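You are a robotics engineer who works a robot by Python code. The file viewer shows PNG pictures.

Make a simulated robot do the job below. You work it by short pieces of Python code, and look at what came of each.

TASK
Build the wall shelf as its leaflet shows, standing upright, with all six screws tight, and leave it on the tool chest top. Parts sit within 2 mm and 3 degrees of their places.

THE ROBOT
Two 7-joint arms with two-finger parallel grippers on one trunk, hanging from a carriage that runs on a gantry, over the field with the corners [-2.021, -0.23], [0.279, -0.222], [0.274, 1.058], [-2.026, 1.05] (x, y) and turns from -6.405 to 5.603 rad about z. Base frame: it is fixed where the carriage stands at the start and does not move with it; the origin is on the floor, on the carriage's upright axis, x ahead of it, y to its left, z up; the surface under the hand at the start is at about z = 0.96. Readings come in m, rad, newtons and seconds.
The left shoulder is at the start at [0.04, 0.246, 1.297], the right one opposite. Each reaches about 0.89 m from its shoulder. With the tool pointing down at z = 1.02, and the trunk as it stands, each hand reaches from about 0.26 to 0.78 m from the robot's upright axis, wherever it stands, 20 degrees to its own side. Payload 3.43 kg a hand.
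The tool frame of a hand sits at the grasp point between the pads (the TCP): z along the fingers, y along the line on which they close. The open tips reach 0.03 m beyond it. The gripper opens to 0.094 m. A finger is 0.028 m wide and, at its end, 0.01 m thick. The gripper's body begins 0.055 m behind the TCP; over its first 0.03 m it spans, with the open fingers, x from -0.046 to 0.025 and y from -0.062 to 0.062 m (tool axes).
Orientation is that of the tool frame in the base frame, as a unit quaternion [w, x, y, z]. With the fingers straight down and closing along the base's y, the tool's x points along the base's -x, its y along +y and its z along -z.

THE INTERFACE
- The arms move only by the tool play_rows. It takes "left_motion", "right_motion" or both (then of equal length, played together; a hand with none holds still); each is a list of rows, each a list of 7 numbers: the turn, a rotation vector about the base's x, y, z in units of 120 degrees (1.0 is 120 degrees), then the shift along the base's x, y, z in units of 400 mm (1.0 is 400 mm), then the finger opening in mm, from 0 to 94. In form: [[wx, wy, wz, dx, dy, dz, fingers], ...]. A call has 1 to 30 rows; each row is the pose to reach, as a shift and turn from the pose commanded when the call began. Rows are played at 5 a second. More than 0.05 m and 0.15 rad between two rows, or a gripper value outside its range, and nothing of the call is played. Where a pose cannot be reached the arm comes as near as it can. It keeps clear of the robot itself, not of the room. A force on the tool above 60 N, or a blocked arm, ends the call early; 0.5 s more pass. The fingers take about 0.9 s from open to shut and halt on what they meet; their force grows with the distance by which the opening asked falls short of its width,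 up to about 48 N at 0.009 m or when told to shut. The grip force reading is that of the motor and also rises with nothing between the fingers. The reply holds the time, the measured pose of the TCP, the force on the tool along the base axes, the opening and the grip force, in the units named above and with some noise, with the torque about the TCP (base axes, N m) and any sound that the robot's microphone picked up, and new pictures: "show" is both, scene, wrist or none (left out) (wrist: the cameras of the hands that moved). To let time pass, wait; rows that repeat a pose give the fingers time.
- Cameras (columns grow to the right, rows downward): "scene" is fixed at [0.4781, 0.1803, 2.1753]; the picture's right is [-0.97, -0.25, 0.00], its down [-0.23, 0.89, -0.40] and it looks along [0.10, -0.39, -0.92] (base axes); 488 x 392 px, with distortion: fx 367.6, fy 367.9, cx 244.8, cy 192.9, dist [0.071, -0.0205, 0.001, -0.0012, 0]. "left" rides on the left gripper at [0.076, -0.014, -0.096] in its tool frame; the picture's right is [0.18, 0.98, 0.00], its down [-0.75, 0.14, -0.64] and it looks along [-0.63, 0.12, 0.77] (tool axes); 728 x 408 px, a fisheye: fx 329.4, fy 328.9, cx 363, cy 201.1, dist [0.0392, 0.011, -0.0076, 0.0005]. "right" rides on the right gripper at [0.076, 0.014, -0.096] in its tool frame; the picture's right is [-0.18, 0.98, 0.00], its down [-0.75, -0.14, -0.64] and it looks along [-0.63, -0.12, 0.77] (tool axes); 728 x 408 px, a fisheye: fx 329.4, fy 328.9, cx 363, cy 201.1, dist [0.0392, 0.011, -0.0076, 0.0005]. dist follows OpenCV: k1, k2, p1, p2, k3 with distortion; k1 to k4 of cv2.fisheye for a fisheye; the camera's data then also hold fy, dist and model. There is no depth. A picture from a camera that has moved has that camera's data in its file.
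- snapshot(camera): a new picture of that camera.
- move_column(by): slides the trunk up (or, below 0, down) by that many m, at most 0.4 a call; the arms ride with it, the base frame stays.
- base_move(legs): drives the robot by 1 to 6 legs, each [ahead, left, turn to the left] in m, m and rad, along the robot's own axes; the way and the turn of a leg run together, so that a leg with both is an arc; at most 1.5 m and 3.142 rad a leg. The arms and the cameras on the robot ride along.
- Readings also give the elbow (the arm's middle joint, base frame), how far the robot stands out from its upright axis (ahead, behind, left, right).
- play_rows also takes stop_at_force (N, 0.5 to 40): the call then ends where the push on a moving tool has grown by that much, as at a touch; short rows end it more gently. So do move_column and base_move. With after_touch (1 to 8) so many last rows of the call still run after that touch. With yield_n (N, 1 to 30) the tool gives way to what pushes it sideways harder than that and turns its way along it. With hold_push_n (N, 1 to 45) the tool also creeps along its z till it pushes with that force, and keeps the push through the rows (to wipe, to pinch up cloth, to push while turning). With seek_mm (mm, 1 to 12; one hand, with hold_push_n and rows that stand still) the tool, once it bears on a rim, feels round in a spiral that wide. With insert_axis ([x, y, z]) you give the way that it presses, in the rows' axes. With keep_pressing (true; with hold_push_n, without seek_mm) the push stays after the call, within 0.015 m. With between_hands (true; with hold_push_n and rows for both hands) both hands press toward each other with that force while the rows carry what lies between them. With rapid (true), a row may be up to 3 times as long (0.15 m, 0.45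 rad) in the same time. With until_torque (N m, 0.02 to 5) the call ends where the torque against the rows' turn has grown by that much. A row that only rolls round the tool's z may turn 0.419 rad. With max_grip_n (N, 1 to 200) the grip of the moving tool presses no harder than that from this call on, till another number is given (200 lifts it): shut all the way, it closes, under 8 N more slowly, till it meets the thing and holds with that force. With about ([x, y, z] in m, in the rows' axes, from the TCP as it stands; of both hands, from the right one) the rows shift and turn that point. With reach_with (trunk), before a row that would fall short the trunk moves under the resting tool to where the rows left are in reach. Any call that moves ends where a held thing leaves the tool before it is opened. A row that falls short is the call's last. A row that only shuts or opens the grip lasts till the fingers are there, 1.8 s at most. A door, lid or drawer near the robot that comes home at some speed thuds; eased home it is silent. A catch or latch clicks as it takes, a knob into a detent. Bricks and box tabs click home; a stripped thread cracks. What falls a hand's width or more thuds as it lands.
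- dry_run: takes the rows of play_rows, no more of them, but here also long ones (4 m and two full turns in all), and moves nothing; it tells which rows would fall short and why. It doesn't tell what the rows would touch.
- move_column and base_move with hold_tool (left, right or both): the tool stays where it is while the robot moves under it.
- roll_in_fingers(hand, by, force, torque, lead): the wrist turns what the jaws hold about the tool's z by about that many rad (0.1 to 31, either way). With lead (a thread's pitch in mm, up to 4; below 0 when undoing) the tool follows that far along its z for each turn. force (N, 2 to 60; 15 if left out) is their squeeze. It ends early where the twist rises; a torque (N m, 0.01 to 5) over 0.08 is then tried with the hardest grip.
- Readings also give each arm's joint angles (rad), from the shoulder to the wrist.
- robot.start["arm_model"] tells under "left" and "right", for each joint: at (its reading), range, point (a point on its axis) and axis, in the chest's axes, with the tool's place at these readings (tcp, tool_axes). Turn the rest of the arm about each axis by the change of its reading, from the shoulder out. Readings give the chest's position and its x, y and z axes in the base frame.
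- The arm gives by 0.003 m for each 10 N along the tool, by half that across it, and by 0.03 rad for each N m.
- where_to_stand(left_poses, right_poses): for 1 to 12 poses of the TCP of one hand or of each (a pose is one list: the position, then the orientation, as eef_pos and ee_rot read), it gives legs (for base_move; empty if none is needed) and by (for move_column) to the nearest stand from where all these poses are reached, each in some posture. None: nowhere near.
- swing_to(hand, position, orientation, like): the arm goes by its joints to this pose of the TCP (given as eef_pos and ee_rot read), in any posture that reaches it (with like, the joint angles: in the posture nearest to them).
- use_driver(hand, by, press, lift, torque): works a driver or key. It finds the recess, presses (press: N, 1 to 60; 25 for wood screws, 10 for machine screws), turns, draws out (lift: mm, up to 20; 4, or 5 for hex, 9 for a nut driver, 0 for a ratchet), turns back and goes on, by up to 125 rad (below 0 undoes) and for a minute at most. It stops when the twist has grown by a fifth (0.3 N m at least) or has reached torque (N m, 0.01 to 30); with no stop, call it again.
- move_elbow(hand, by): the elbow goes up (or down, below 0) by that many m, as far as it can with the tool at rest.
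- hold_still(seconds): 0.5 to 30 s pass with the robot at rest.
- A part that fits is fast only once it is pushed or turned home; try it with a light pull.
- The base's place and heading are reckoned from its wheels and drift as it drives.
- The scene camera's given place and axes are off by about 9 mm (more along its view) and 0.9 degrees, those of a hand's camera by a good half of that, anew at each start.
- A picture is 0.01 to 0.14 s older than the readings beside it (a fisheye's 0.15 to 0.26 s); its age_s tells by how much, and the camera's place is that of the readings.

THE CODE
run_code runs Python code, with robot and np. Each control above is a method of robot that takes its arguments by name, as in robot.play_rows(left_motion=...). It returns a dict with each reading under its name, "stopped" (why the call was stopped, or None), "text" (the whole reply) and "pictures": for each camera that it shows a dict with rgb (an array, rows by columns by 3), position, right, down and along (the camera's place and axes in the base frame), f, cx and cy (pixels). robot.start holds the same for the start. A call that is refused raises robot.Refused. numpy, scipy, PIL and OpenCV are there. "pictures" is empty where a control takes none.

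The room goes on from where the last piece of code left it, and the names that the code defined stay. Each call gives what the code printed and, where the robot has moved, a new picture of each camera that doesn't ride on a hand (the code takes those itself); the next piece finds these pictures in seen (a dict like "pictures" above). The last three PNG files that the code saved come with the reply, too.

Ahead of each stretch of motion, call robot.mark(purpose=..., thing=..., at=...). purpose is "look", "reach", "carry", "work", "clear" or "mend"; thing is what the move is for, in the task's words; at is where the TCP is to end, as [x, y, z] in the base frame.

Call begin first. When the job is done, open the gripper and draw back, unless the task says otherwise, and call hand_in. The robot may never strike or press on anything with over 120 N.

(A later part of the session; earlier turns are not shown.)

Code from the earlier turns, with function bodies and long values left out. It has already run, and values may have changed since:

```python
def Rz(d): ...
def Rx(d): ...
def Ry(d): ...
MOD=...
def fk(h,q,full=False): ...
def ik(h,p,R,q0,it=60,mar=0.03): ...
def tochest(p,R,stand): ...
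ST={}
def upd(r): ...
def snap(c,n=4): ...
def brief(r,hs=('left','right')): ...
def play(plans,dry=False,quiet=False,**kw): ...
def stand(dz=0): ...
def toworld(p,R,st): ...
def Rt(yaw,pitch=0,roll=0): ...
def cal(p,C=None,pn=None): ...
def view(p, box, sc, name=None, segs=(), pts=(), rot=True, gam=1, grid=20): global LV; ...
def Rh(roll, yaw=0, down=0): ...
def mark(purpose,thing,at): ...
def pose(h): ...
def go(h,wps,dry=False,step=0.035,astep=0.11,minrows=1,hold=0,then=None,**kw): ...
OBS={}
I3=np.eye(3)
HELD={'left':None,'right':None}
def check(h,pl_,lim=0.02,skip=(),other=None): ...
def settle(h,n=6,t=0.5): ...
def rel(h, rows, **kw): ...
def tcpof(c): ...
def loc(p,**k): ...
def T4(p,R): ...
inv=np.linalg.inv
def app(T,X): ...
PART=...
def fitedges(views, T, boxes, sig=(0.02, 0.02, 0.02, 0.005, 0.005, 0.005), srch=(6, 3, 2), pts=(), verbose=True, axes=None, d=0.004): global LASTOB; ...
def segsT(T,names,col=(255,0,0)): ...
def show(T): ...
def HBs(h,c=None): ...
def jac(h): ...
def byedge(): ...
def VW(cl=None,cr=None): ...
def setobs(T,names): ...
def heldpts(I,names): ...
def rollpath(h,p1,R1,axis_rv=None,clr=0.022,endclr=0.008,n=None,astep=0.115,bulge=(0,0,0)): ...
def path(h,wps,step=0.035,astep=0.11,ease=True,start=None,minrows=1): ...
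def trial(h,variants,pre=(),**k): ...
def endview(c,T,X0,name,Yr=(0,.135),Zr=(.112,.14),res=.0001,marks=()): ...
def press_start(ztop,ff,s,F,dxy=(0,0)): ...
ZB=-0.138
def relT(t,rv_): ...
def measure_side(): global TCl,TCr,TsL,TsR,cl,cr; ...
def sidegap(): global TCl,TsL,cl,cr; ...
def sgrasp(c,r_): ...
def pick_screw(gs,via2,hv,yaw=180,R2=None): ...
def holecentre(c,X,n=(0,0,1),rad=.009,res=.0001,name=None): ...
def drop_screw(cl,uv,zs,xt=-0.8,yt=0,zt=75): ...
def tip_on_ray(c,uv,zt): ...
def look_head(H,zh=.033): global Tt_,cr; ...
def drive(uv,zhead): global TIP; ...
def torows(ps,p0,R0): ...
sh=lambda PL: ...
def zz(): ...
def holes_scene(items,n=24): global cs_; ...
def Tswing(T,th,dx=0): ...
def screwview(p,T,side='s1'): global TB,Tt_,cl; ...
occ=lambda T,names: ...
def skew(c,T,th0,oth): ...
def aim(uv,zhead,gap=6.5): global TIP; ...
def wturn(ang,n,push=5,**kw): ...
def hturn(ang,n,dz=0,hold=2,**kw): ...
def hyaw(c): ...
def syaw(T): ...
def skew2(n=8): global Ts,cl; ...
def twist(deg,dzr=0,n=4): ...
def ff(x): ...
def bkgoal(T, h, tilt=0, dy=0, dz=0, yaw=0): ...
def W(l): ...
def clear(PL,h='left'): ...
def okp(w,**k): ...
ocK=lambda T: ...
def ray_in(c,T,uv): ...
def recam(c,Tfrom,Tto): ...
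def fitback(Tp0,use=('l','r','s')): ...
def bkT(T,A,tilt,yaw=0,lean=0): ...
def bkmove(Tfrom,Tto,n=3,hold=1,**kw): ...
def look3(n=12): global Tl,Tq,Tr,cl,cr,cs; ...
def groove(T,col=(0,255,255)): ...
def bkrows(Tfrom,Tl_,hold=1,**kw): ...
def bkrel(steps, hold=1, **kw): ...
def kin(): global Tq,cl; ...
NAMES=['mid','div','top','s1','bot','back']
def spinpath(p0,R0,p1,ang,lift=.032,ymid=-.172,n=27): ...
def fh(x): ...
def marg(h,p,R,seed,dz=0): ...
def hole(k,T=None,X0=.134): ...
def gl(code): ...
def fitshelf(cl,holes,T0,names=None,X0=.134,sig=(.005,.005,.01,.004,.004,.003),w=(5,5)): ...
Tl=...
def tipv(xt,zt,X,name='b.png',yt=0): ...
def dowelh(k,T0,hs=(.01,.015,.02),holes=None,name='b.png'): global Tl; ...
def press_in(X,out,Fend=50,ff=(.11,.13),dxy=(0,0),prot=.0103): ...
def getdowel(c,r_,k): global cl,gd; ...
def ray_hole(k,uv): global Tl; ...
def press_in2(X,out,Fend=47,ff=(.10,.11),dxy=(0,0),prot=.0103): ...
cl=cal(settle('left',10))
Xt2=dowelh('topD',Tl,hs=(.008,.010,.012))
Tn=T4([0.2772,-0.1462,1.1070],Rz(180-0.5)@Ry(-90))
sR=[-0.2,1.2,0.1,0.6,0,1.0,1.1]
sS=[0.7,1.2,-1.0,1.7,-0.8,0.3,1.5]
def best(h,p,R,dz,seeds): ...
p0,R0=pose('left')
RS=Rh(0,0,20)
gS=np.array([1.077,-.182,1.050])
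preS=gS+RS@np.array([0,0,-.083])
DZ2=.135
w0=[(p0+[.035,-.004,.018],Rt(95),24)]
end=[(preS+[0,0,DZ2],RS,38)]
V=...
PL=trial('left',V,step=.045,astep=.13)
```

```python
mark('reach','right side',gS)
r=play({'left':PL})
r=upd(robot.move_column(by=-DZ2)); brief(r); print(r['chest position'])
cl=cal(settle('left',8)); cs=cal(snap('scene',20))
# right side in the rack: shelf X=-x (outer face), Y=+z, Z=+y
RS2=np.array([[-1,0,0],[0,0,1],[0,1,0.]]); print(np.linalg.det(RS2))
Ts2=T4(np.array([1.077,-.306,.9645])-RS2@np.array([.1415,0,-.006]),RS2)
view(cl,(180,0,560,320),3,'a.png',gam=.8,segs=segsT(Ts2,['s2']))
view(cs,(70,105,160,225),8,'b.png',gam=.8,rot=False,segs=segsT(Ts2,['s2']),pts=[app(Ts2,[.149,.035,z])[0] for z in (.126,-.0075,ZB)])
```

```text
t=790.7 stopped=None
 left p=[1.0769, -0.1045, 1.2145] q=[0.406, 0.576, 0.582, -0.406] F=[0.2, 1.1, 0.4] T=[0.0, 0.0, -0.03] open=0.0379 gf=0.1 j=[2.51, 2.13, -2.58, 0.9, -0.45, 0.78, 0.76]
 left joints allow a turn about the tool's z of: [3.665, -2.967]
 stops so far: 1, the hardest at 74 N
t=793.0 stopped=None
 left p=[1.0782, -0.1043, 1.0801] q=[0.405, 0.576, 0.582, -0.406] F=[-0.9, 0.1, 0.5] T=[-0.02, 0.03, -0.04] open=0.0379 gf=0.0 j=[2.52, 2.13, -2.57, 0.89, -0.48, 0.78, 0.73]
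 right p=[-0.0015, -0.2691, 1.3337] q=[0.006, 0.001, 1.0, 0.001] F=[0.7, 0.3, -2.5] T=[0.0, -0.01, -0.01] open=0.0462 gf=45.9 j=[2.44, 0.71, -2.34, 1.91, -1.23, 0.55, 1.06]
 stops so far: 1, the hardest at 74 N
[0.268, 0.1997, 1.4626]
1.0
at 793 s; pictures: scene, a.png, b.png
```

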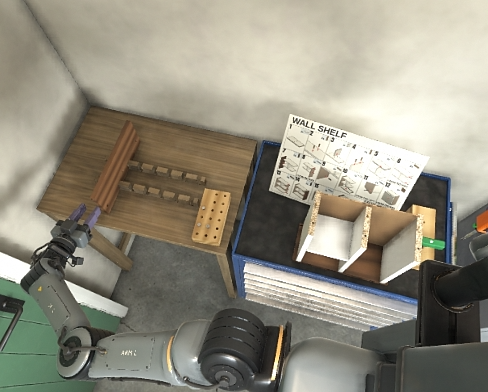

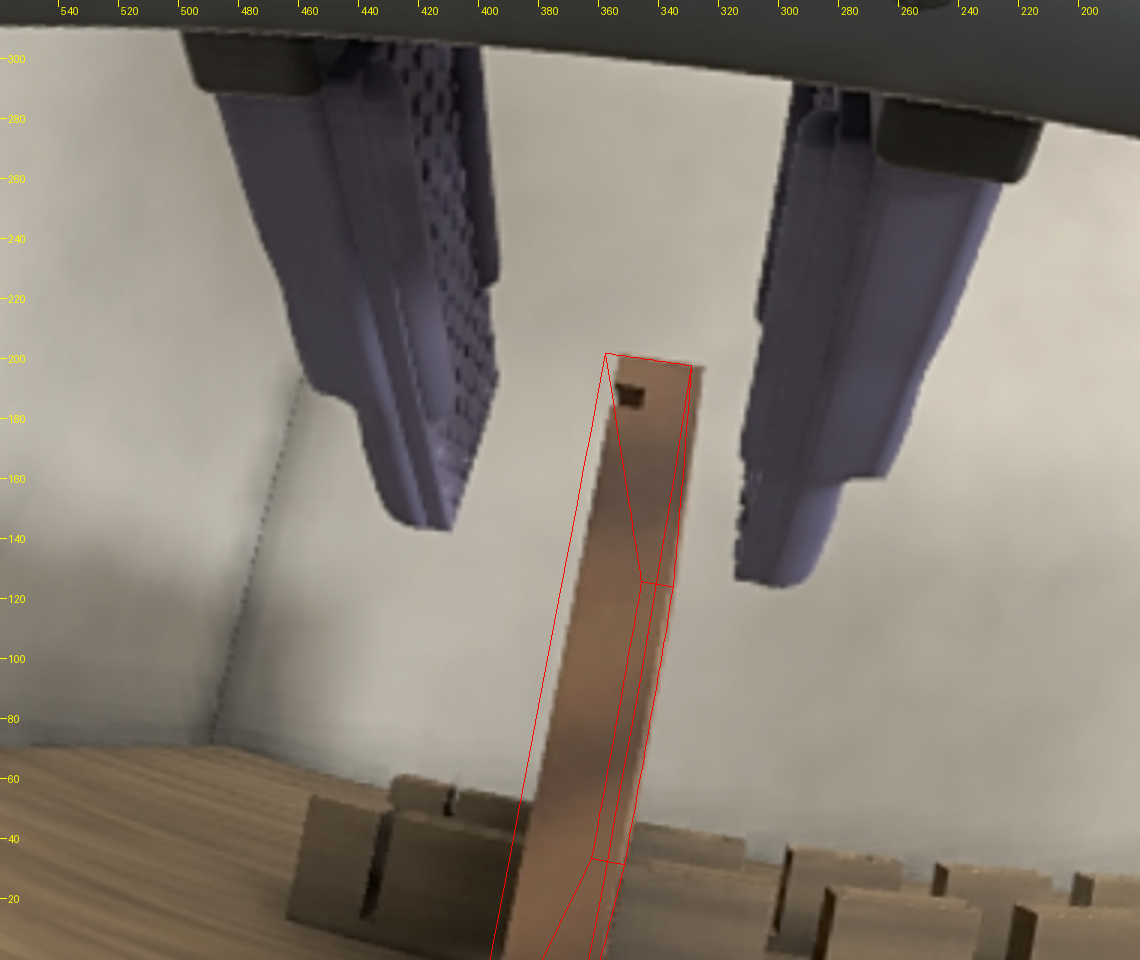

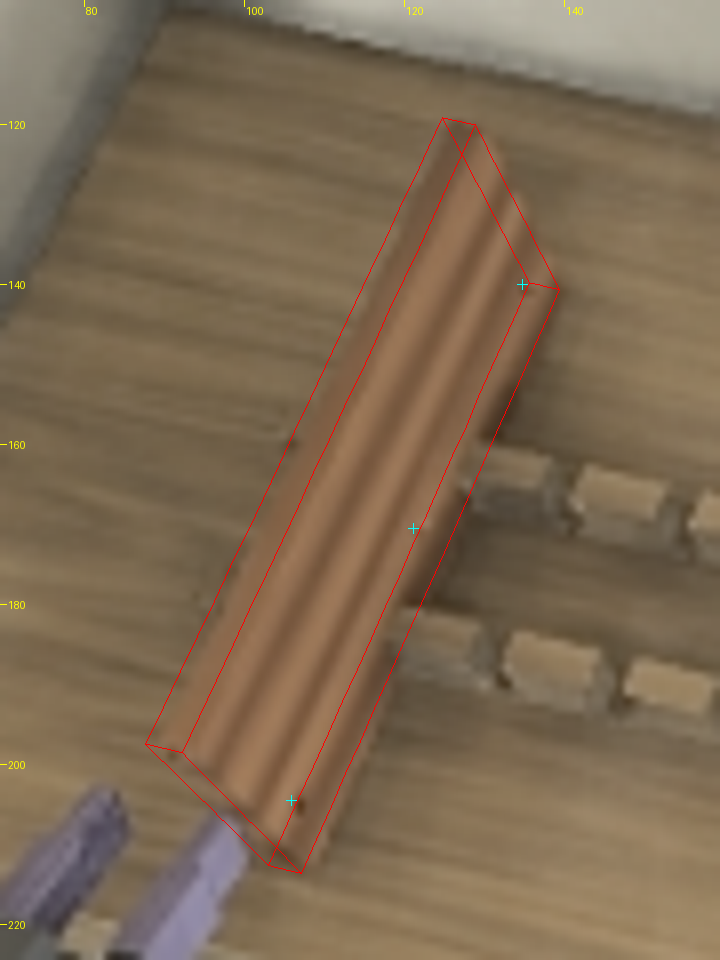

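```python
Ts2=fitedges([(cl,[])],T4([-.002,0,0],I3)@Ts2,[PART['s2']],sig=(.002,.01,.005,.003,.003,.002),srch=(3,2,2),pts=[(cl,[.134,.1305,.146],np.array([353.0,201.3])),(cl,[.149,.1305,.146],np.array([324.5,197.2]))]); byedge(); show(Ts2)
gS=app(Ts2,[.1415,.0855,.146-.028])[0]; print(gS, pose('left')[0])
IS=inv(T4(gS,RS))@Ts2
def s2T(T,X=0,Y=0,Z=0,tilt=0,yaw=0,pitch=0,c=(.134,.0905,-.0075)):
    # side's pose in the shelf frame: offsets in mm; tilt>0 lowers the front edge; pitch>0 raises the top end
    c=np.array(c); R=Rx(yaw)@Rz(-tilt)@Ry(pitch)
    return T@T4(c-R@c+np.array([X,Y,Z])/1000,R)
SH=65
Tlay=s2T(Tn,10.2,-3,SH,6.5,c=(.134,.0885,0)); print(np.round(app(inv(Tn)@Tlay,[[.134,0,0],[.134,.003,0],[.134,.0905,0],[.134,.1305,0]])*1000,1))
Hlay=Tlay@inv(IS); print(Hlay[:3,3])
PG=path('left',[(gS+RS@np.array([0,0,-.05]),RS,36),(gS,RS,32)],step=.022)
up=np.array([0,0,DZ2])
OBS.pop('s2',None)
def carry(l,start):
    return path('left',[(np.array(p),R,0) for p,R in l]+[(Hlay[:3,3]+[.03,0,.03],Hlay[:3,:3],0),(Hlay[:3,3]+[0,0,.012],Hlay[:3,:3],0)],start=start,step=.04,astep=.11)
LC=[([1.05,-.19,1.22],Rh(5,-5,18)),([.92,-.22,1.29],Rh(35,-35,12)),([.76,-.25,1.33],Rh(70,-72,4)),([.60,-.25,1.325],Rh(86,-102,0))]
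HELD['left']=heldpts(IS,['s2']); PC=carry(LC,(gS+up,RS,0)); check('left',PC,lim=.04); HELD['left']=None
play({'left':PG},dry=True)
play({'left':PG+[(p-up,R,0) for p,R,_ in PC]},dry=True)
```

```text
delta (mrad,mm) [ 0.2 -4.9  5.1  0.9 -2.8  1.1] sd [1.98 0.82 0.54 0.07 0.67 0.37] [(152, 0.28)]
pts [[-0.0, 0.1], [0.1, -0.1]]
   left {3: (3, 0.06), 5: (32, -0.4), 6: (25, -0.04), 7: (23, -0.26), 9: (1, 0.75), 10: (23, -0.51), 11: (45, 0.27)}
[ 1.2177 -0.3021  0.9663] rotvec deg [   0.64 -127.26 -127.29]
[ 1.0752 -0.1848  1.0512] [ 1.0783 -0.1036  1.0787]
[[134.2  -2.4  65. ]
 [134.5   0.5  65. ]
 [144.4  87.5  65. ]
 [149.  127.2  65. ]]
[ 0.4595 -0.2295  1.2583]
rows 25 close: {('held', 'mid'): (0.0124, 24), ('held', 'top'): (0.0124, 24), ('tip', 'top'): (0.0206, 24), ('held', 'A_back'): (0.0223, 24), ('held', 'A_bot'): (0.0395, 24)}
dry(5 rows): left hand would fall short: row 3, 4, 5 (row 3: joint 1, 3 at its end (1 is at the shoulder); short by 0.011 m and 0.0 rad; another posture of the arm reaches the last pose; with reach_with the robot looks for a place from which the rows are in reach)
dry(30 rows): left hand would fall short: row 3, 4, 5, 6, 7, 8, 9, 10, 11, 12, 13, 14, 15, 16, 17, 18, 19, 20, 21, 22, 23, 24, 25, 26, 27, 28, 29, 30 (row 3: joint 1, 3 at its end (1 is at the shoulder); short by 0.011 m and 0.0 rad; another posture of the arm reaches the last pose; with reach_with the robot looks for a place from which the rows are in reach)
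at 793 s; pictures: scene
```

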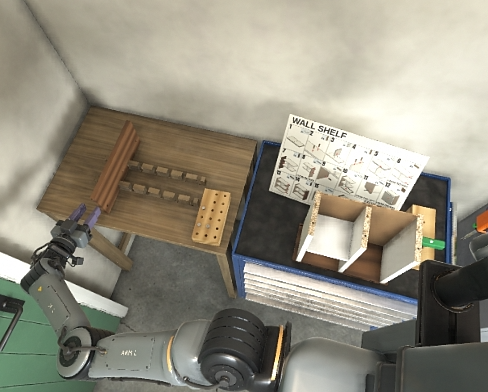

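```python
print(ST['left_elbow'])
st=stand(); q0=np.array(ST['left_joint angles']); m_=MOD['left']
def trace(q,sgn,n=80,stp=.12):
    pc,Rc=fk('left',q); out=[]; prev=None
    for k in range(n):
        pp,RR,pts_,axs=fk('left',q,True); J=np.r_[np.cross(axs,pp-pts_).T,0.3*axs.T]; nv=np.linalg.svd(J)[2][-1]
        nv=nv*(sgn*np.sign(nv[2]) if prev is None else np.sign(nv@prev)); prev=nv
        q2,e=ik('left',pc,Rc,np.clip(q+stp*nv,m_['rng'][:,0],m_['rng'][:,1]))
        if e>1e-3 or np.linalg.norm(q2-q)<.02: break
        q=q2; el=toworld(fk('left',q,True)[2][3],I3,st)[0]; out.append((q,el))
    return out
for sg in (1,-1):
    o_=trace(q0,sg); print('dir',sg,len(o_))
    for q,el in o_[::5]+o_[-1:]: print('  ',np.round(q,2),np.round(el,3))
```

```text
[0.81, 0.2398, 1.313]
dir 1 10
   [ 2.56  2.14 -2.54  0.87 -0.58  0.76  0.65] [0.809 0.235 1.308]
   [ 2.76  2.17 -2.4   0.7  -0.95  0.64  0.31] [0.806 0.207 1.293]
   [ 2.94  2.15 -2.31  0.49 -1.18  0.5   0.04] [0.811 0.177 1.296]
dir -1 1
   [ 2.56  2.14 -2.54  0.87 -0.58  0.76  0.65] [0.809 0.235 1.308]
   [ 2.56  2.14 -2.54  0.87 -0.58  0.76  0.65] [0.809 0.235 1.308]
at 793 s; pictures: none, as the robot has not moved
```

```python
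p0,R0=pose('left')
for dn in (20,30):
  for dl in (0,.03,.06,.10):
    R_=Rh(0,0,dn); u_=np.array([0,0,dl]); pre_=gS+R_@np.array([0,0,-.083])
    PG_=path('left',[(pre_+u_,R_,38),(gS+R_@np.array([0,0,-.05])+u_,R_,36),(gS+u_,R_,32)],step=.022)
    print(dn,dl,end=' '); d=robot.dry_run(left_motion=torows(PG_,p0,R0)); print(d['text'][:150], marg('left',gS,R_,q0,-dl))
```

```text
20 0 left hand would fall short: row 3, 4, 5 (row 3: joint 1, 3 at its end (1 is at the shoulder); short by 0.012 m and 0.0 rad; another posture of the arm None
20 0.03 left hand would fall short: row 6, 7 (row 6: joint 1, 3 at its end (1 is at the shoulder); short by 0.007 m and 0.0 rad; another posture of the arm re None
20 0.06 every row is in reach (0.03, [2.94, 2.12, -2.54, 0.75, -0.88, 0.52, 0.42])
20 0.1 every row is in reach (0.14, [2.78, 2.11, -2.43, 0.92, -0.83, 0.49, 0.57])
30 0 left hand would fall short: row 6, 7 (row 6: joint 1, 3 at its end (1 is at the shoulder); short by 0.021 m and 0.0 rad; another posture of the arm re None
30 0.03 left hand would fall short: row 7 (row 7: joint 1, 3 at its end (1 is at the shoulder); short by 0.01 m and 0.0 rad; another posture of the arm reache None
30 0.06 every row is in reach (0.03, [2.93, 2.08, -2.54, 0.8, -0.95, 0.35, 0.47])
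30 0.1 every row is in reach (0.12, [2.73, 2.03, -2.45, 0.96, -0.88, 0.37, 0.65])
at 793 s; pictures: scene
```

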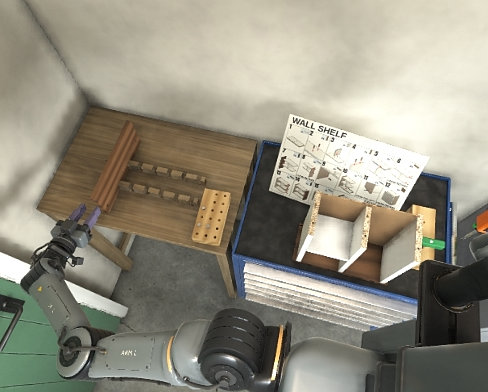

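```python
dl=.09; L_=.20; u_=np.array([0,0,dl])
PG_=path('left',[(p0+u_,R0,38),(gS+RS@np.array([0,0,-.05])+u_,RS,36),(gS+u_,RS,32)],step=.04)
for nm,LC in {'a':[([1.04,-.195,1.275],Rh(5,-5,18)),([.92,-.22,1.31],Rh(35,-35,12)),([.76,-.25,1.33],Rh(70,-72,4)),([.60,-.25,1.325],Rh(86,-102,0))],
              'b':[([1.03,-.21,1.275],Rh(5,-8,18)),([.88,-.27,1.30],Rh(30,-40,15)),([.73,-.29,1.32],Rh(65,-75,6)),([.59,-.26,1.32],Rh(86,-102,0))]}.items():
    PC=carry(LC,(gS+[0,0,L_],RS,0)); PLd=PG_+[(p+[0,0,dl-L_],R,0) for p,R,_ in PC]
    print(nm,end=' '); play({'left':PLd},dry=True)
print('swing options')
for seed in ([0.59,1.73,-1.55,1.15,0.51,0.53,1.84],[-0.39,1.44,-0.62,0.87,0.8,0.54,1.92],[-0.56,1.0,0.61,0.85,-0.61,0.76,0.61],[1.5,1.8,-2.2,1.0,.3,.7,1.5]):
    q1,e=ik('left',*tochest(p0,R0,st),np.array(seed)); 
    if e<1e-3:
        P_=np.array([toworld(*fk('left',q0+f*(q1-q0)),st)[0] for f in np.linspace(0,1,11)]); print(np.round(q1,2),'dev',np.round((P_-p0).min(0),2),np.round((P_-p0).max(0),2))
```

```text
a dry(31 rows): left hand would fall short: row 14, 15 (row 14: joint 3 at its end (1 is at the shoulder); short by 0.02 m and 0.105 rad; another posture of the arm reaches the last pose; with reach_with the robot looks for a place from which the rows are in reach)
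b dry(31 rows): left hand would fall short: row 11, 12, 13, 14, 15, 16, 17, 18, 19, 20, 21, 22, 23, 24, 25, 26, 27, 28, 29, 30 (row 11: joint 1, 3 at its end (1 is at the shoulder); short by 0.009 m and 0.035 rad; another posture of the arm reaches the last pose; with reach_with the robot looks for a place from which the rows are in reach)
swing options
[-0.01  1.16 -1.33  0.28  1.26  0.49  2.36] dev [-0.   -0.09  0.  ] [0.18 0.08 0.23]
[-0.42  1.27 -0.62  0.69  0.93  0.65  1.94] dev [-0.   -0.13  0.  ] [0.14 0.06 0.23]
[-0.56  1.    0.61  0.84 -0.61  0.76  0.62] dev [-0.07 -0.23 -0.  ] [0.1  0.03 0.29]
[ 2.57  2.14 -2.54  0.85 -0.59  0.76  0.63] dev [-0. -0.  0.] [-0.  0.  0.]
at 793 s; pictures: scene
```

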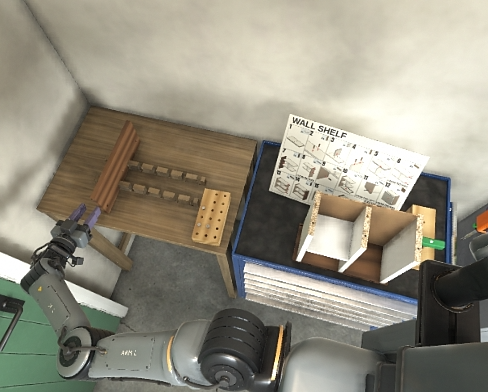

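```python
HELD['left']=heldpts(IS,['s2'])
for L_ in (.12,.16):
  for nm,LC in {'a':[([1.05,-.18,1.25],Rh(3,-4,19)),([.92,-.20,1.31],Rh(32,-33,14)),([.76,-.23,1.34],Rh(68,-72,5)),([.60,-.24,1.33],Rh(86,-102,0))],
              'c':[([1.04,-.17,1.26],Rh(3,-4,19)),([.90,-.17,1.32],Rh(30,-30,16)),([.74,-.20,1.35],Rh(65,-68,6)),([.59,-.23,1.33],Rh(86,-100,0))]}.items():
    PC=carry(LC,(gS+[0,0,L_],RS,0)); PLd=PG_+[(p+[0,0,dl-L_],R,0) for p,R,_ in PC]
    print(L_,nm,end=' '); d=play({'left':PLd},dry=True); check('left',PC,lim=.04)
HELD['left']=None
```

```text
0.12 a dry(32 rows): every row is in reach
rows 26 close: {('held', 'mid'): (0.0124, 25), ('held', 'top'): (0.0124, 25), ('tip', 'top'): (0.0206, 25), ('held', 'A_back'): (0.0223, 25), ('held', 'A_bot'): (0.0395, 25)}
0.12 c dry(32 rows): every row is in reach
rows 26 close: {('held', 'top'): (0.0124, 25), ('tip', 'top'): (0.0206, 25), ('held', 'mid'): (0.0124, 25), ('held', 'A_back'): (0.0223, 25), ('held', 'A_bot'): (0.0395, 25)}
0.16 a dry(31 rows): left hand would fall short: row 20 (row 20: joint 3 at its end (1 is at the shoulder); short by 0.006 m and 0.035 rad; another posture of the arm reaches the last pose; with reach_with the robot looks for a place from which the rows are in reach)
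rows 25 close: {('held', 'mid'): (0.0124, 24), ('held', 'top'): (0.0124, 24), ('tip', 'top'): (0.0206, 24), ('held', 'A_back'): (0.0223, 24), ('held', 'A_bot'): (0.0395, 24)}
0.16 c dry(31 rows): every row is in reach
rows 25 close: {('held', 'top'): (0.0124, 24), ('tip', 'top'): (0.0206, 24), ('held', 'mid'): (0.0124, 24), ('held', 'A_back'): (0.0223, 24), ('held', 'A_bot'): (0.0395, 24)}
at 793 s; pictures: scene
```

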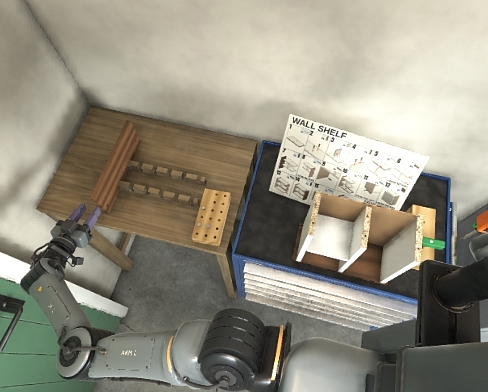

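```python
mark('reach','right side',gS)
r=upd(robot.move_column(by=-0.09,hold_tool='both')); brief(r); print(r['chest position'])
cl=cal(settle('left',8)); print(pose('left')[0]-p0)
Ts2=fitedges([(cl,[])],Ts2,[PART['s2']],sig=(.002,.005,.005,.003,.003,.002),srch=(5,2,2)); show(Ts2)
gS=app(Ts2,[.1415,.0855,.146-.028])[0]; print(gS)
PG=path('left',[(gS+RS@np.array([0,0,-.05]),RS,36),(gS,RS,32)],step=.022); play({'left':PG},dry=True)
view(cl,(180,0,560,320),3,'a.png',gam=.8,segs=segsT(Ts2,['s2']))
```

```text
t=795.5 stopped=None
 left p=[1.0778, -0.1038, 1.0797] q=[0.405, 0.577, 0.582, -0.406] F=[-0.3, -0.2, -0.1] T=[-0.01, 0.01, 0.01] open=0.0379 gf=0.0 j=[2.28, 2.15, -2.21, 1.14, -0.6, 0.65, 0.81]
 right p=[-0.0011, -0.2695, 1.334] q=[0.006, 0.001, 1.0, 0.001] F=[0.6, -0.8, -3.2] T=[-0.01, 0.04, 0.01] open=0.0462 gf=46.8 j=[2.58, 0.64, -2.32, 1.8, -1.36, 0.73, 0.94]
 stops so far: 1, the hardest at 74 N
[0.2672, 0.1998, 1.3727]
[-0.0002  0.0003 -0.0002]
delta (mrad,mm) [-0.1 -1.1 -0.7  0.  -1.   0.5] sd [1.97 1.   0.56 0.08 0.87 0.45] [(151, 0.29)]
[ 1.2178 -0.3032  0.967 ] rotvec deg [ -0.66 127.22 127.24]
[ 1.0753 -0.1859  1.0517]
dry(5 rows): every row is in reach
at 796 s; pictures: scene, a.png
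```

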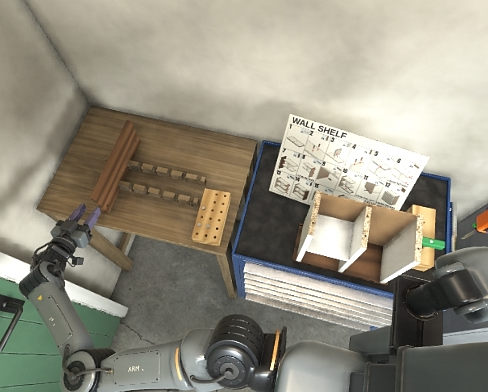

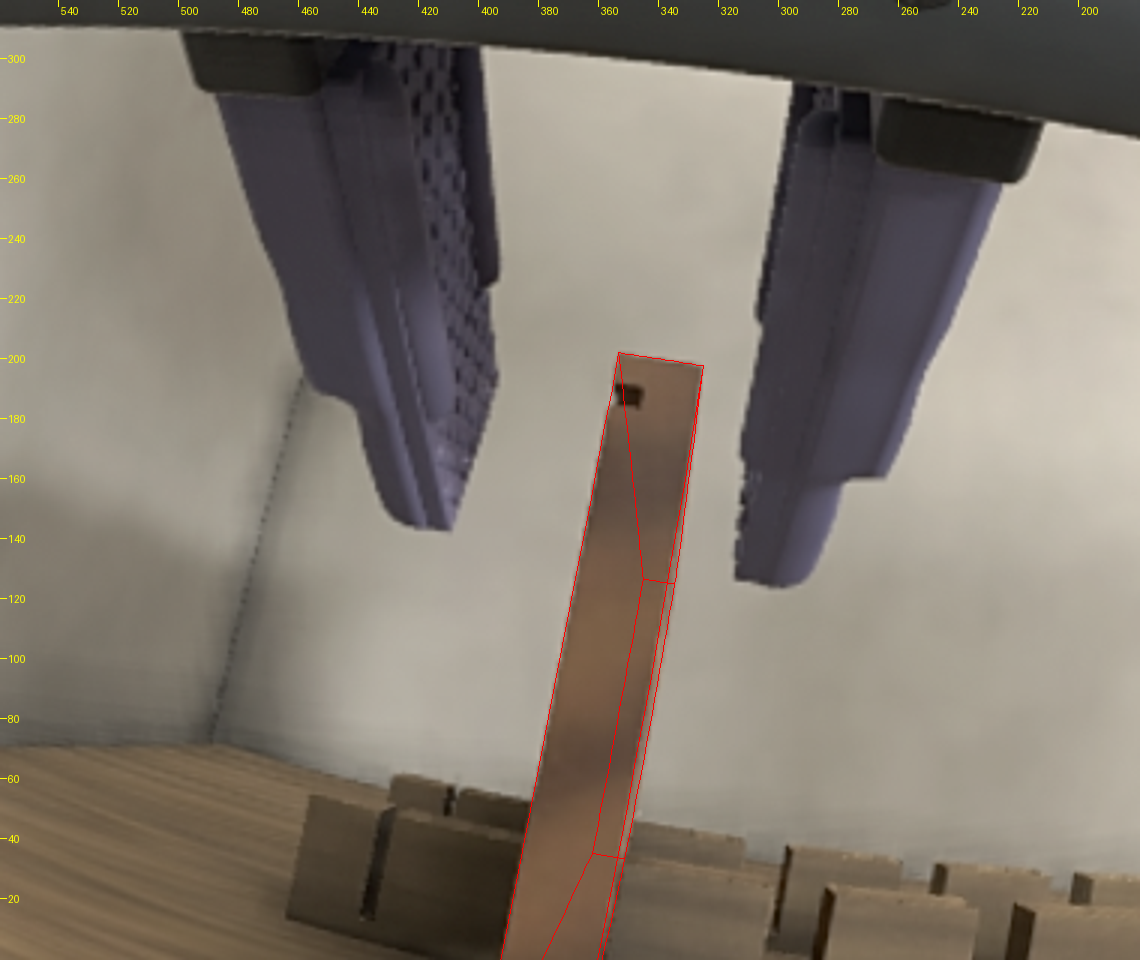

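```python
gS=np.array([1.0753,-.185,1.051])
r=go('left',[(gS+RS@np.array([0,0,-.05]),RS,36),(gS,RS,32)],step=.022,hold=1,then=0)
if not r['stopped'] and .017<r['left_opening']<.022:
    IS=inv(T4(*pose('left')))@Ts2
    mark('carry','right side',Hlay[:3,3])
    r=upd(robot.move_column(by=0.13)); brief(r); print(r['chest position'])
    cl=cal(settle('left',8)); cs=cal(snap('scene',20)); Tq=T4(*tcpof(cl))@IS
    view(cl,(180,0,560,320),3,'a.png',gam=.8,segs=segsT(Tq,['s2']))
    view(cs,(50,75,160,215),7,'b.png',gam=.8,rot=False,segs=segsT(Tq,['s2']))
```

```text
t=798.0 stopped=None
 left p=[1.0746, -0.1849, 1.0523] q=[0.404, 0.58, 0.581, -0.404] F=[0.5, -0.1, 0.2] T=[-0.07, -0.01, 0.1] open=0.0194 gf=48.0 j=[2.6, 2.04, -2.58, 0.99, -0.5, 0.62, 0.85]
 left_mean force: [0.02, -0.28, 0.31]
 right_mean force: [0.07, -0.05, -3.19]
 left joints allow a turn about the tool's z of: [3.84, -2.618]
 stops so far: 1, the hardest at 74 N
t=800.2 stopped=None
 left p=[1.0726, -0.1849, 1.1809] q=[0.4, 0.583, 0.579, -0.405] F=[0.6, 0.2, -3.8] T=[0.46, 0.01, 0.0] open=0.0193 gf=48.0 j=[2.59, 2.03, -2.57, 1.0, -0.51, 0.62, 0.84]
 right p=[-0.0015, -0.269, 1.4634] q=[0.006, 0.001, 1.0, 0.001] F=[-0.2, -0.5, -3.0] T=[0.0, 0.01, -0.03] open=0.0462 gf=46.4 j=[2.58, 0.64, -2.32, 1.79, -1.37, 0.74, 0.94]
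 stops so far: 1, the hardest at 74 N
[0.2674, 0.1993, 1.5004]
at 801 s; pictures: scene, a.png, b.png
```

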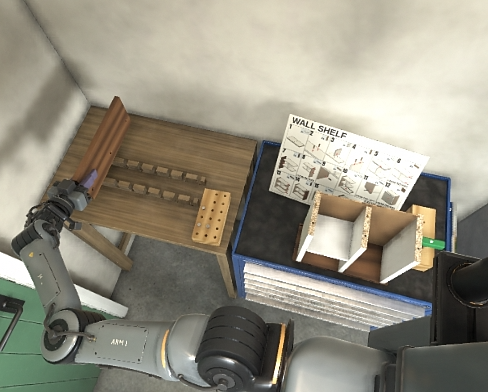

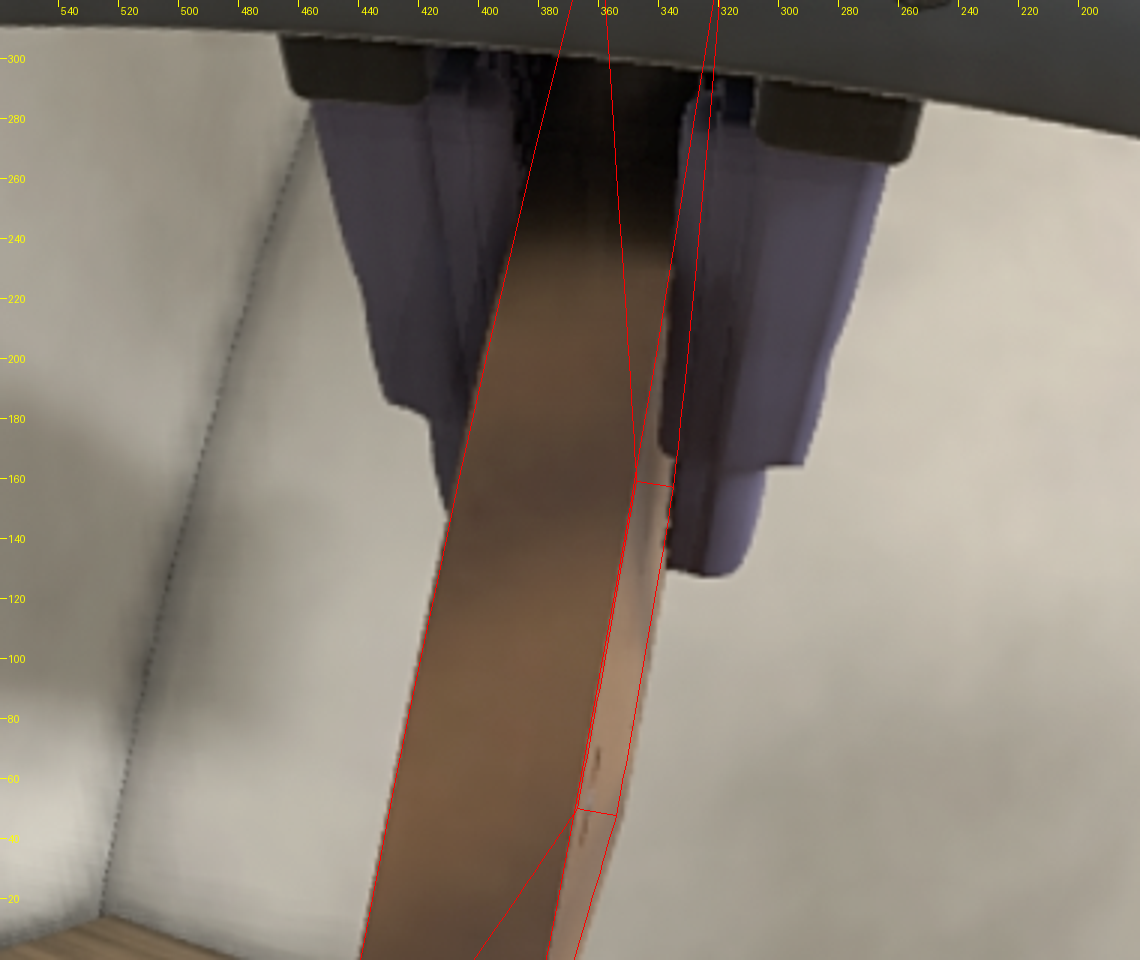

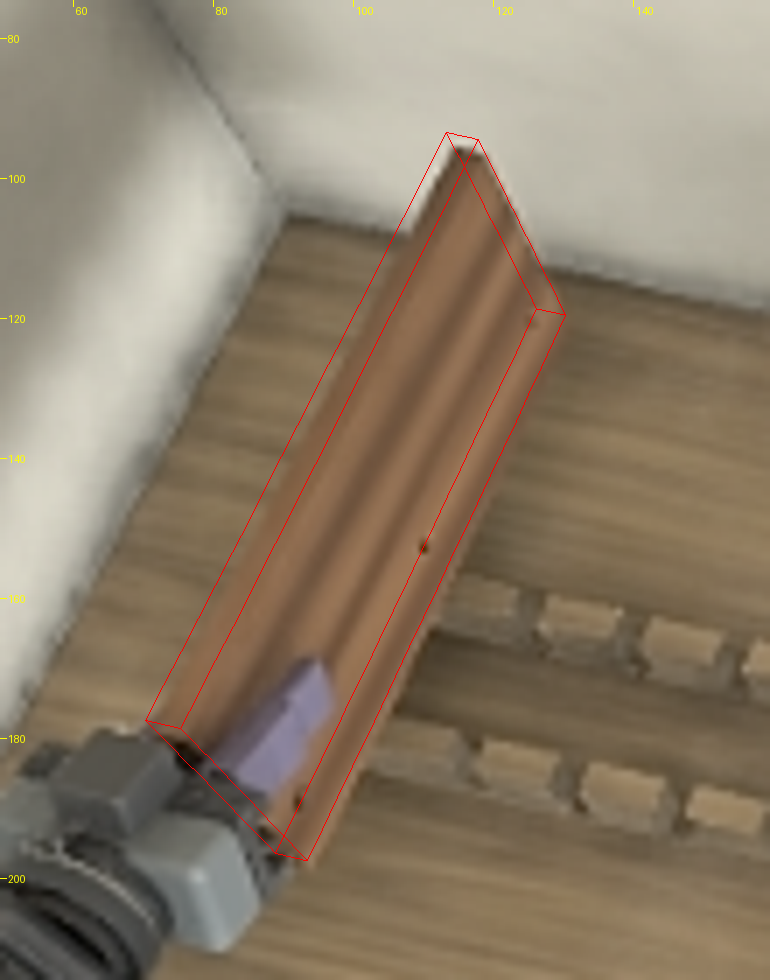

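```python
Hlay=Tlay@inv(IS); HELD['left']=heldpts(IS,['s2'])
LC=[([1.04,-.17,1.265],Rh(3,-4,19)),([.90,-.17,1.325],Rh(30,-30,16)),([.74,-.20,1.35],Rh(65,-68,6)),([.59,-.23,1.33],Rh(86,-100,0))]
w=[(np.array(p),R,0) for p,R in LC]+[(Hlay[:3,3]+[.03,0,.04],Hlay[:3,:3],0),(Hlay[:3,3]+[0,0,.020],Hlay[:3,:3],0)]
PC=trial('left',{'c':w},step=.04,astep=.11)
if PC:
    r=play({'left':PC})
    cl=loc(settle('left',10)); cr=cal(snap('right',10)); cs=cal(snap('scene',20)); Tq=T4(*tcpof(cl))@IS
    view(cl,(0,0,728,408),2,'a.png',gam=.8,segs=segsT(Tn,['top','mid'])+segsT(Tq,['s2'],(0,255,0)))
    view(cs,(250,160,450,300),6,'b.png',gam=.9,rot=False,segs=segsT(Tn,['top','mid','bot'])+segsT(Tq,['s2'],(0,255,0)))
    view(cr,(380,60,620,300),4,'c.png',gam=.9,segs=segsT(Tn,['bot','mid'])+segsT(Tq,['s2'],(0,255,0)))
```

```text
c dry(26 rows): every row is in reach
rows 26 close: {}
t=806.2 stopped=None
 left p=[0.4595, -0.2313, 1.2796] q=[-0.544, 0.617, 0.379, -0.424] F=[-0.4, 0.0, -4.7] T=[-0.09, -0.48, 0.0] open=0.0193 gf=48.7 j=[1.51, 1.04, -2.08, 1.65, 0.08, 1.31, 2.55]
 left joints allow a turn about the tool's z of: [6.109, -1.396]
 stops so far: 1, the hardest at 74 N
located left 39 0.03 [-1.7 -7.5  0.8  0.2 -2.9 -1.1]
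at 807 s; pictures: scene, a.png, b.png, c.png
```

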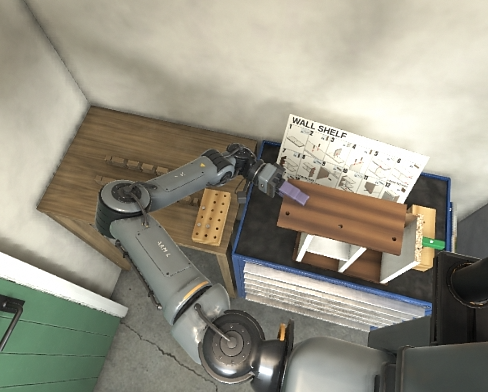

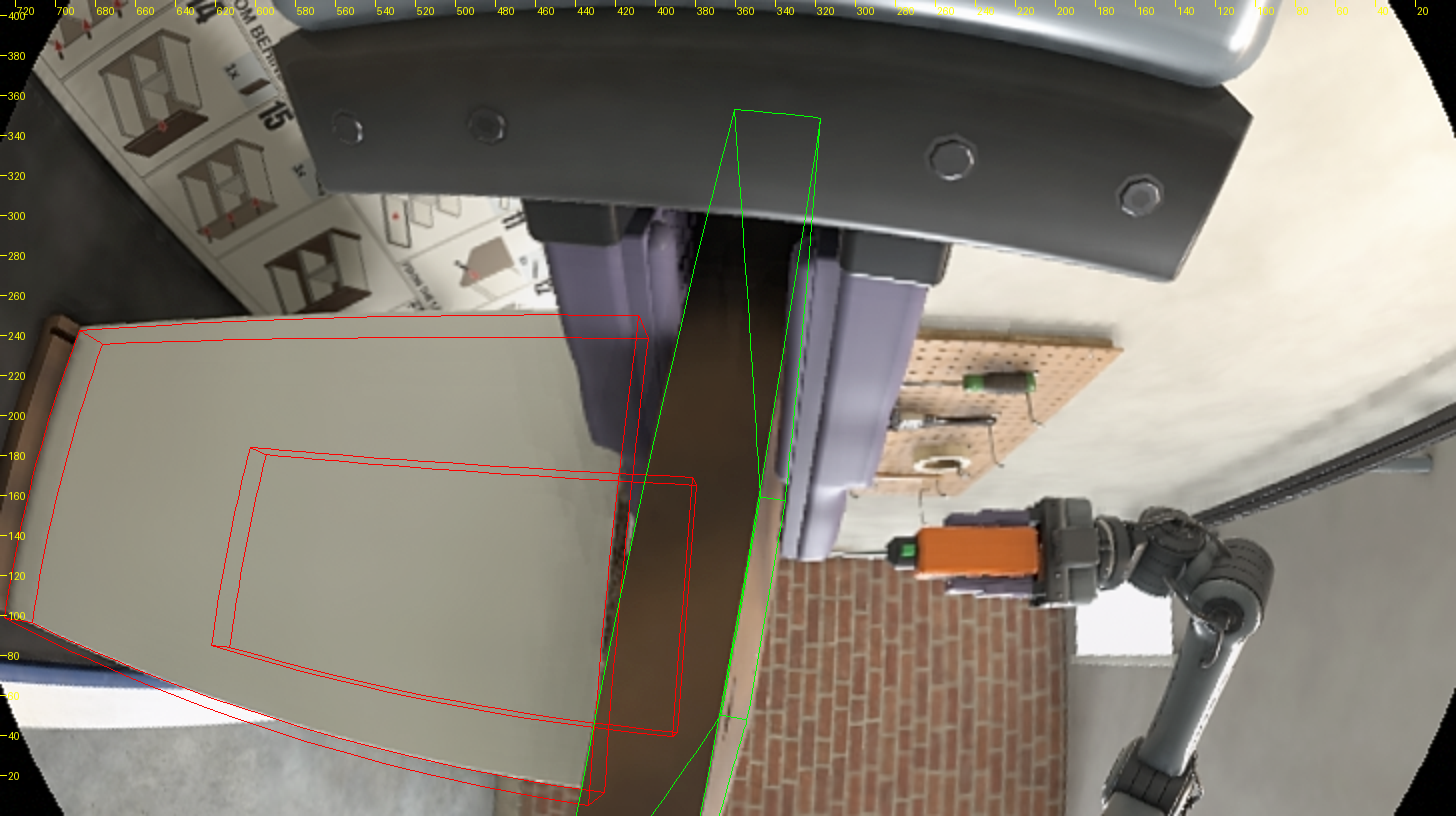

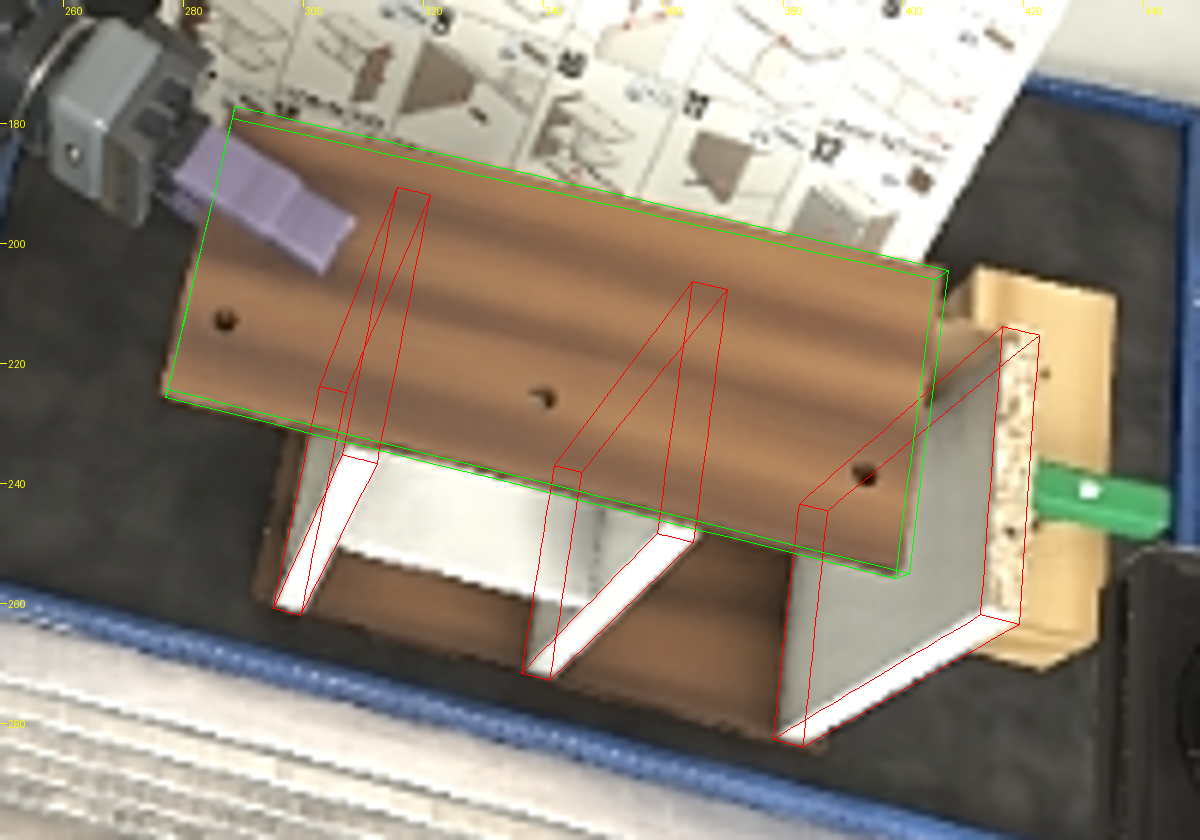

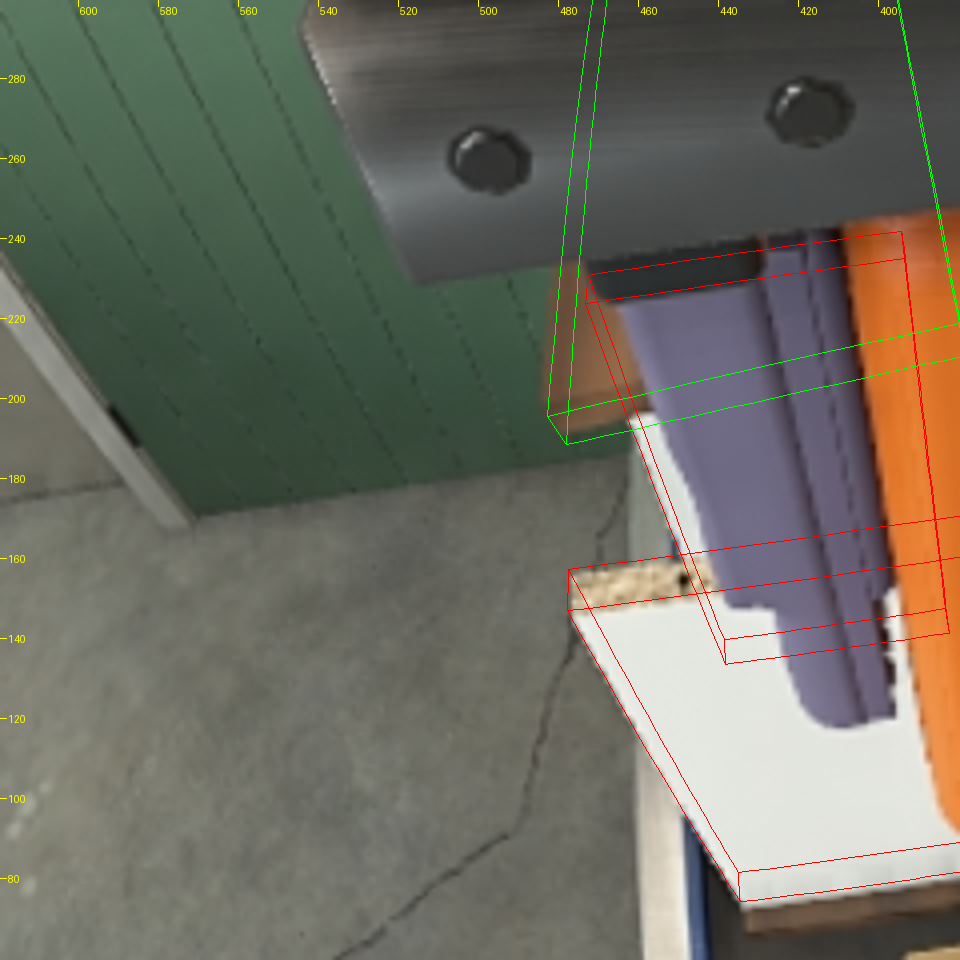

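```python
print(np.round(app(inv(Tn)@Tq,[[.134,0,.06],[.134,.0905,.06],[.134,0,-.073],[.134,.0905,-.073]])*1000,1))
r=rel('left',[(-.5,0,-6,0),(-1,0,-11,0),(-1,0,-15,0),(-1,0,-18,0),(-1,0,-20,0),(-1,0,-21.5,0),(-1,0,-21.5,0),(-1,0,-21.5,0)],stop_at_force=6)
```

```text
[[150.    0.3 126.1]
 [160.5  90.2 126.4]
 [148.4   0.9  -6.9]
 [158.9  90.8  -6.6]]
t=808.6 stopped=stopped in row 7 (left hand): the force on the tool changed by as much as was asked; the commanded pose now lies on the row's line, as far along as the tool got
 left p=[0.4605, -0.2309, 1.2592] q=[-0.553, 0.608, 0.377, -0.427] F=[0.1, 0.0, -2.7] T=[-0.08, -0.35, 0.05] open=0.0193 gf=47.8 j=[1.44, 1.02, -2.05, 1.61, 0.1, 1.33, 2.54]
 left joints allow a turn about the tool's z of: [6.283, -1.396]
 stops so far: 1, the hardest at 74 N
 stopped in row 7 (left hand): the force on the tool changed by as much as was asked; the commanded pose now lies on the row's line, as far along as the tool got
at 809 s; pictures: scene
```

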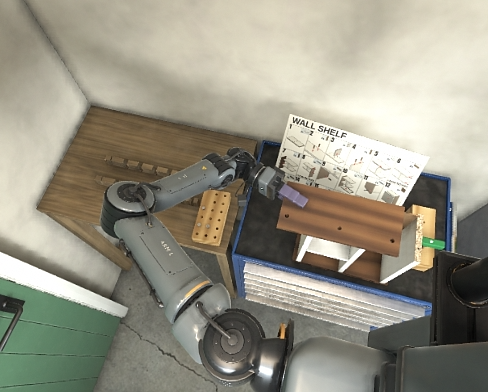

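```python
mark('clear','right side',pose('left')[0]+[.07,-.025,0])
r=rel('left',[(0,0,-.8,0),(0,0,-.8,23),(0,0,-.8,27),(0,0,-.8,34),(0,0,-.8,34)])
p0,R0=pose('left'); HELD['left']=None
r=go('left',[(p0-R0[:,2]*.082,R0,36)],step=.028)
r=upd(robot.move_column(by=0.085,hold_tool='both')); brief(r); print(r['chest position'])
cl=loc(settle('left',10)); cr=cal(snap('right',10)); cs=cal(snap('scene',24))
Tq=fitedges([(cs,HBs('left')),(cl,occ(Tn,NAMES))],Tlay,[PART['s2']],sig=(.02,.01,.02,.004,.004,.002),srch=(4,2,2)); byedge()
SC2=[[.134,0,.146],[.134,.1305,.146],[.134,0,-.158],[.134,.1305,-.158]]; print(np.round(app(inv(Tn)@Tq,SC2)*1000,1))
view(cl,(0,0,728,408),2,'a.png',gam=.8,segs=segsT(Tn,['top'])+segsT(Tq,['s2'],(0,255,0)))
view(cs,(250,160,450,300),6,'b.png',gam=.9,rot=False,segs=segsT(Tn,['top','mid','bot'])+segsT(Tq,['s2'],(0,255,0)))
```

```text
t=809.9 stopped=None
 left p=[0.4595, -0.2302, 1.2586] q=[-0.553, 0.609, 0.376, -0.427] F=[0.0, -0.2, -0.7] T=[0.03, -0.01, -0.03] open=0.0339 gf=0.0 j=[1.44, 1.02, -2.05, 1.6, 0.1, 1.33, 2.54]
 left_mean force: [0.14, 0.12, 1.08]
 right_mean force: [-0.15, 0.06, -3.07]
 left joints allow a turn about the tool's z of: [6.283, -1.396]
 stops so far: 1, the hardest at 74 N
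t=811.5 stopped=None
 left p=[0.5391, -0.2594, 1.2604] q=[-0.552, 0.609, 0.377, -0.427] F=[-0.1, 0.2, 0.3] T=[0.02, 0.02, 0.0] open=0.0357 gf=0.0 j=[1.42, 1.03, -2.01, 1.39, 0.06, 1.56, 2.52]
 left joints allow a turn about the tool's z of: [5.934, -1.92]
 stops so far: 1, the hardest at 74 N
t=813.5 stopped=None
 left p=[0.5357, -0.26, 1.2607] q=[-0.553, 0.609, 0.376, -0.427] F=[0.2, -0.9, 1.0] T=[-0.01, -0.04, 0.04] open=0.0357 gf=0.2 j=[1.22, 0.9, -1.98, 1.17, 0.15, 1.61, 2.46]
 right p=[-0.0026, -0.2693, 1.4625] q=[0.006, 0.001, 1.0, 0.001] F=[-0.2, -0.5, -3.6] T=[0.0, 0.02, 0.01] open=0.0462 gf=47.0 j=[2.44, 0.71, -2.34, 1.91, -1.23, 0.56, 1.06]
 stops so far: 1, the hardest at 74 N
[0.269, 0.2003, 1.5866]
located left 71 0.05 [ 7.  -4.2  1.7 -0.7 -1.2 -1.6]
delta (mrad,mm) [ 7.4 -5.4  2.8  3.3 -2.7 -1.6] sd [0.8  0.4  1.11 0.14 0.12 0.05] [(320, 0.27), (152, 0.16)]
   scene {5: (32, -0.09), 6: (32, 0.09), 7: (32, 0.03), 8: (75, -0.35), 10: (75, 1.03), 11: (74, -0.05)}
   left {3: (3, 0.25), 5: (32, 0.1), 6: (24, -0.3), 7: (24, 0.15), 9: (1, 0.77), 10: (24, 0.01), 11: (44, -0.05)}
[[133.9  -0.3 214.2]
 [147.7 129.5 214.5]
 [132.2   0.6 -89.8]
 [146.  130.3 -89.5]]
at 814 s; pictures: scene, a.png, b.png
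```

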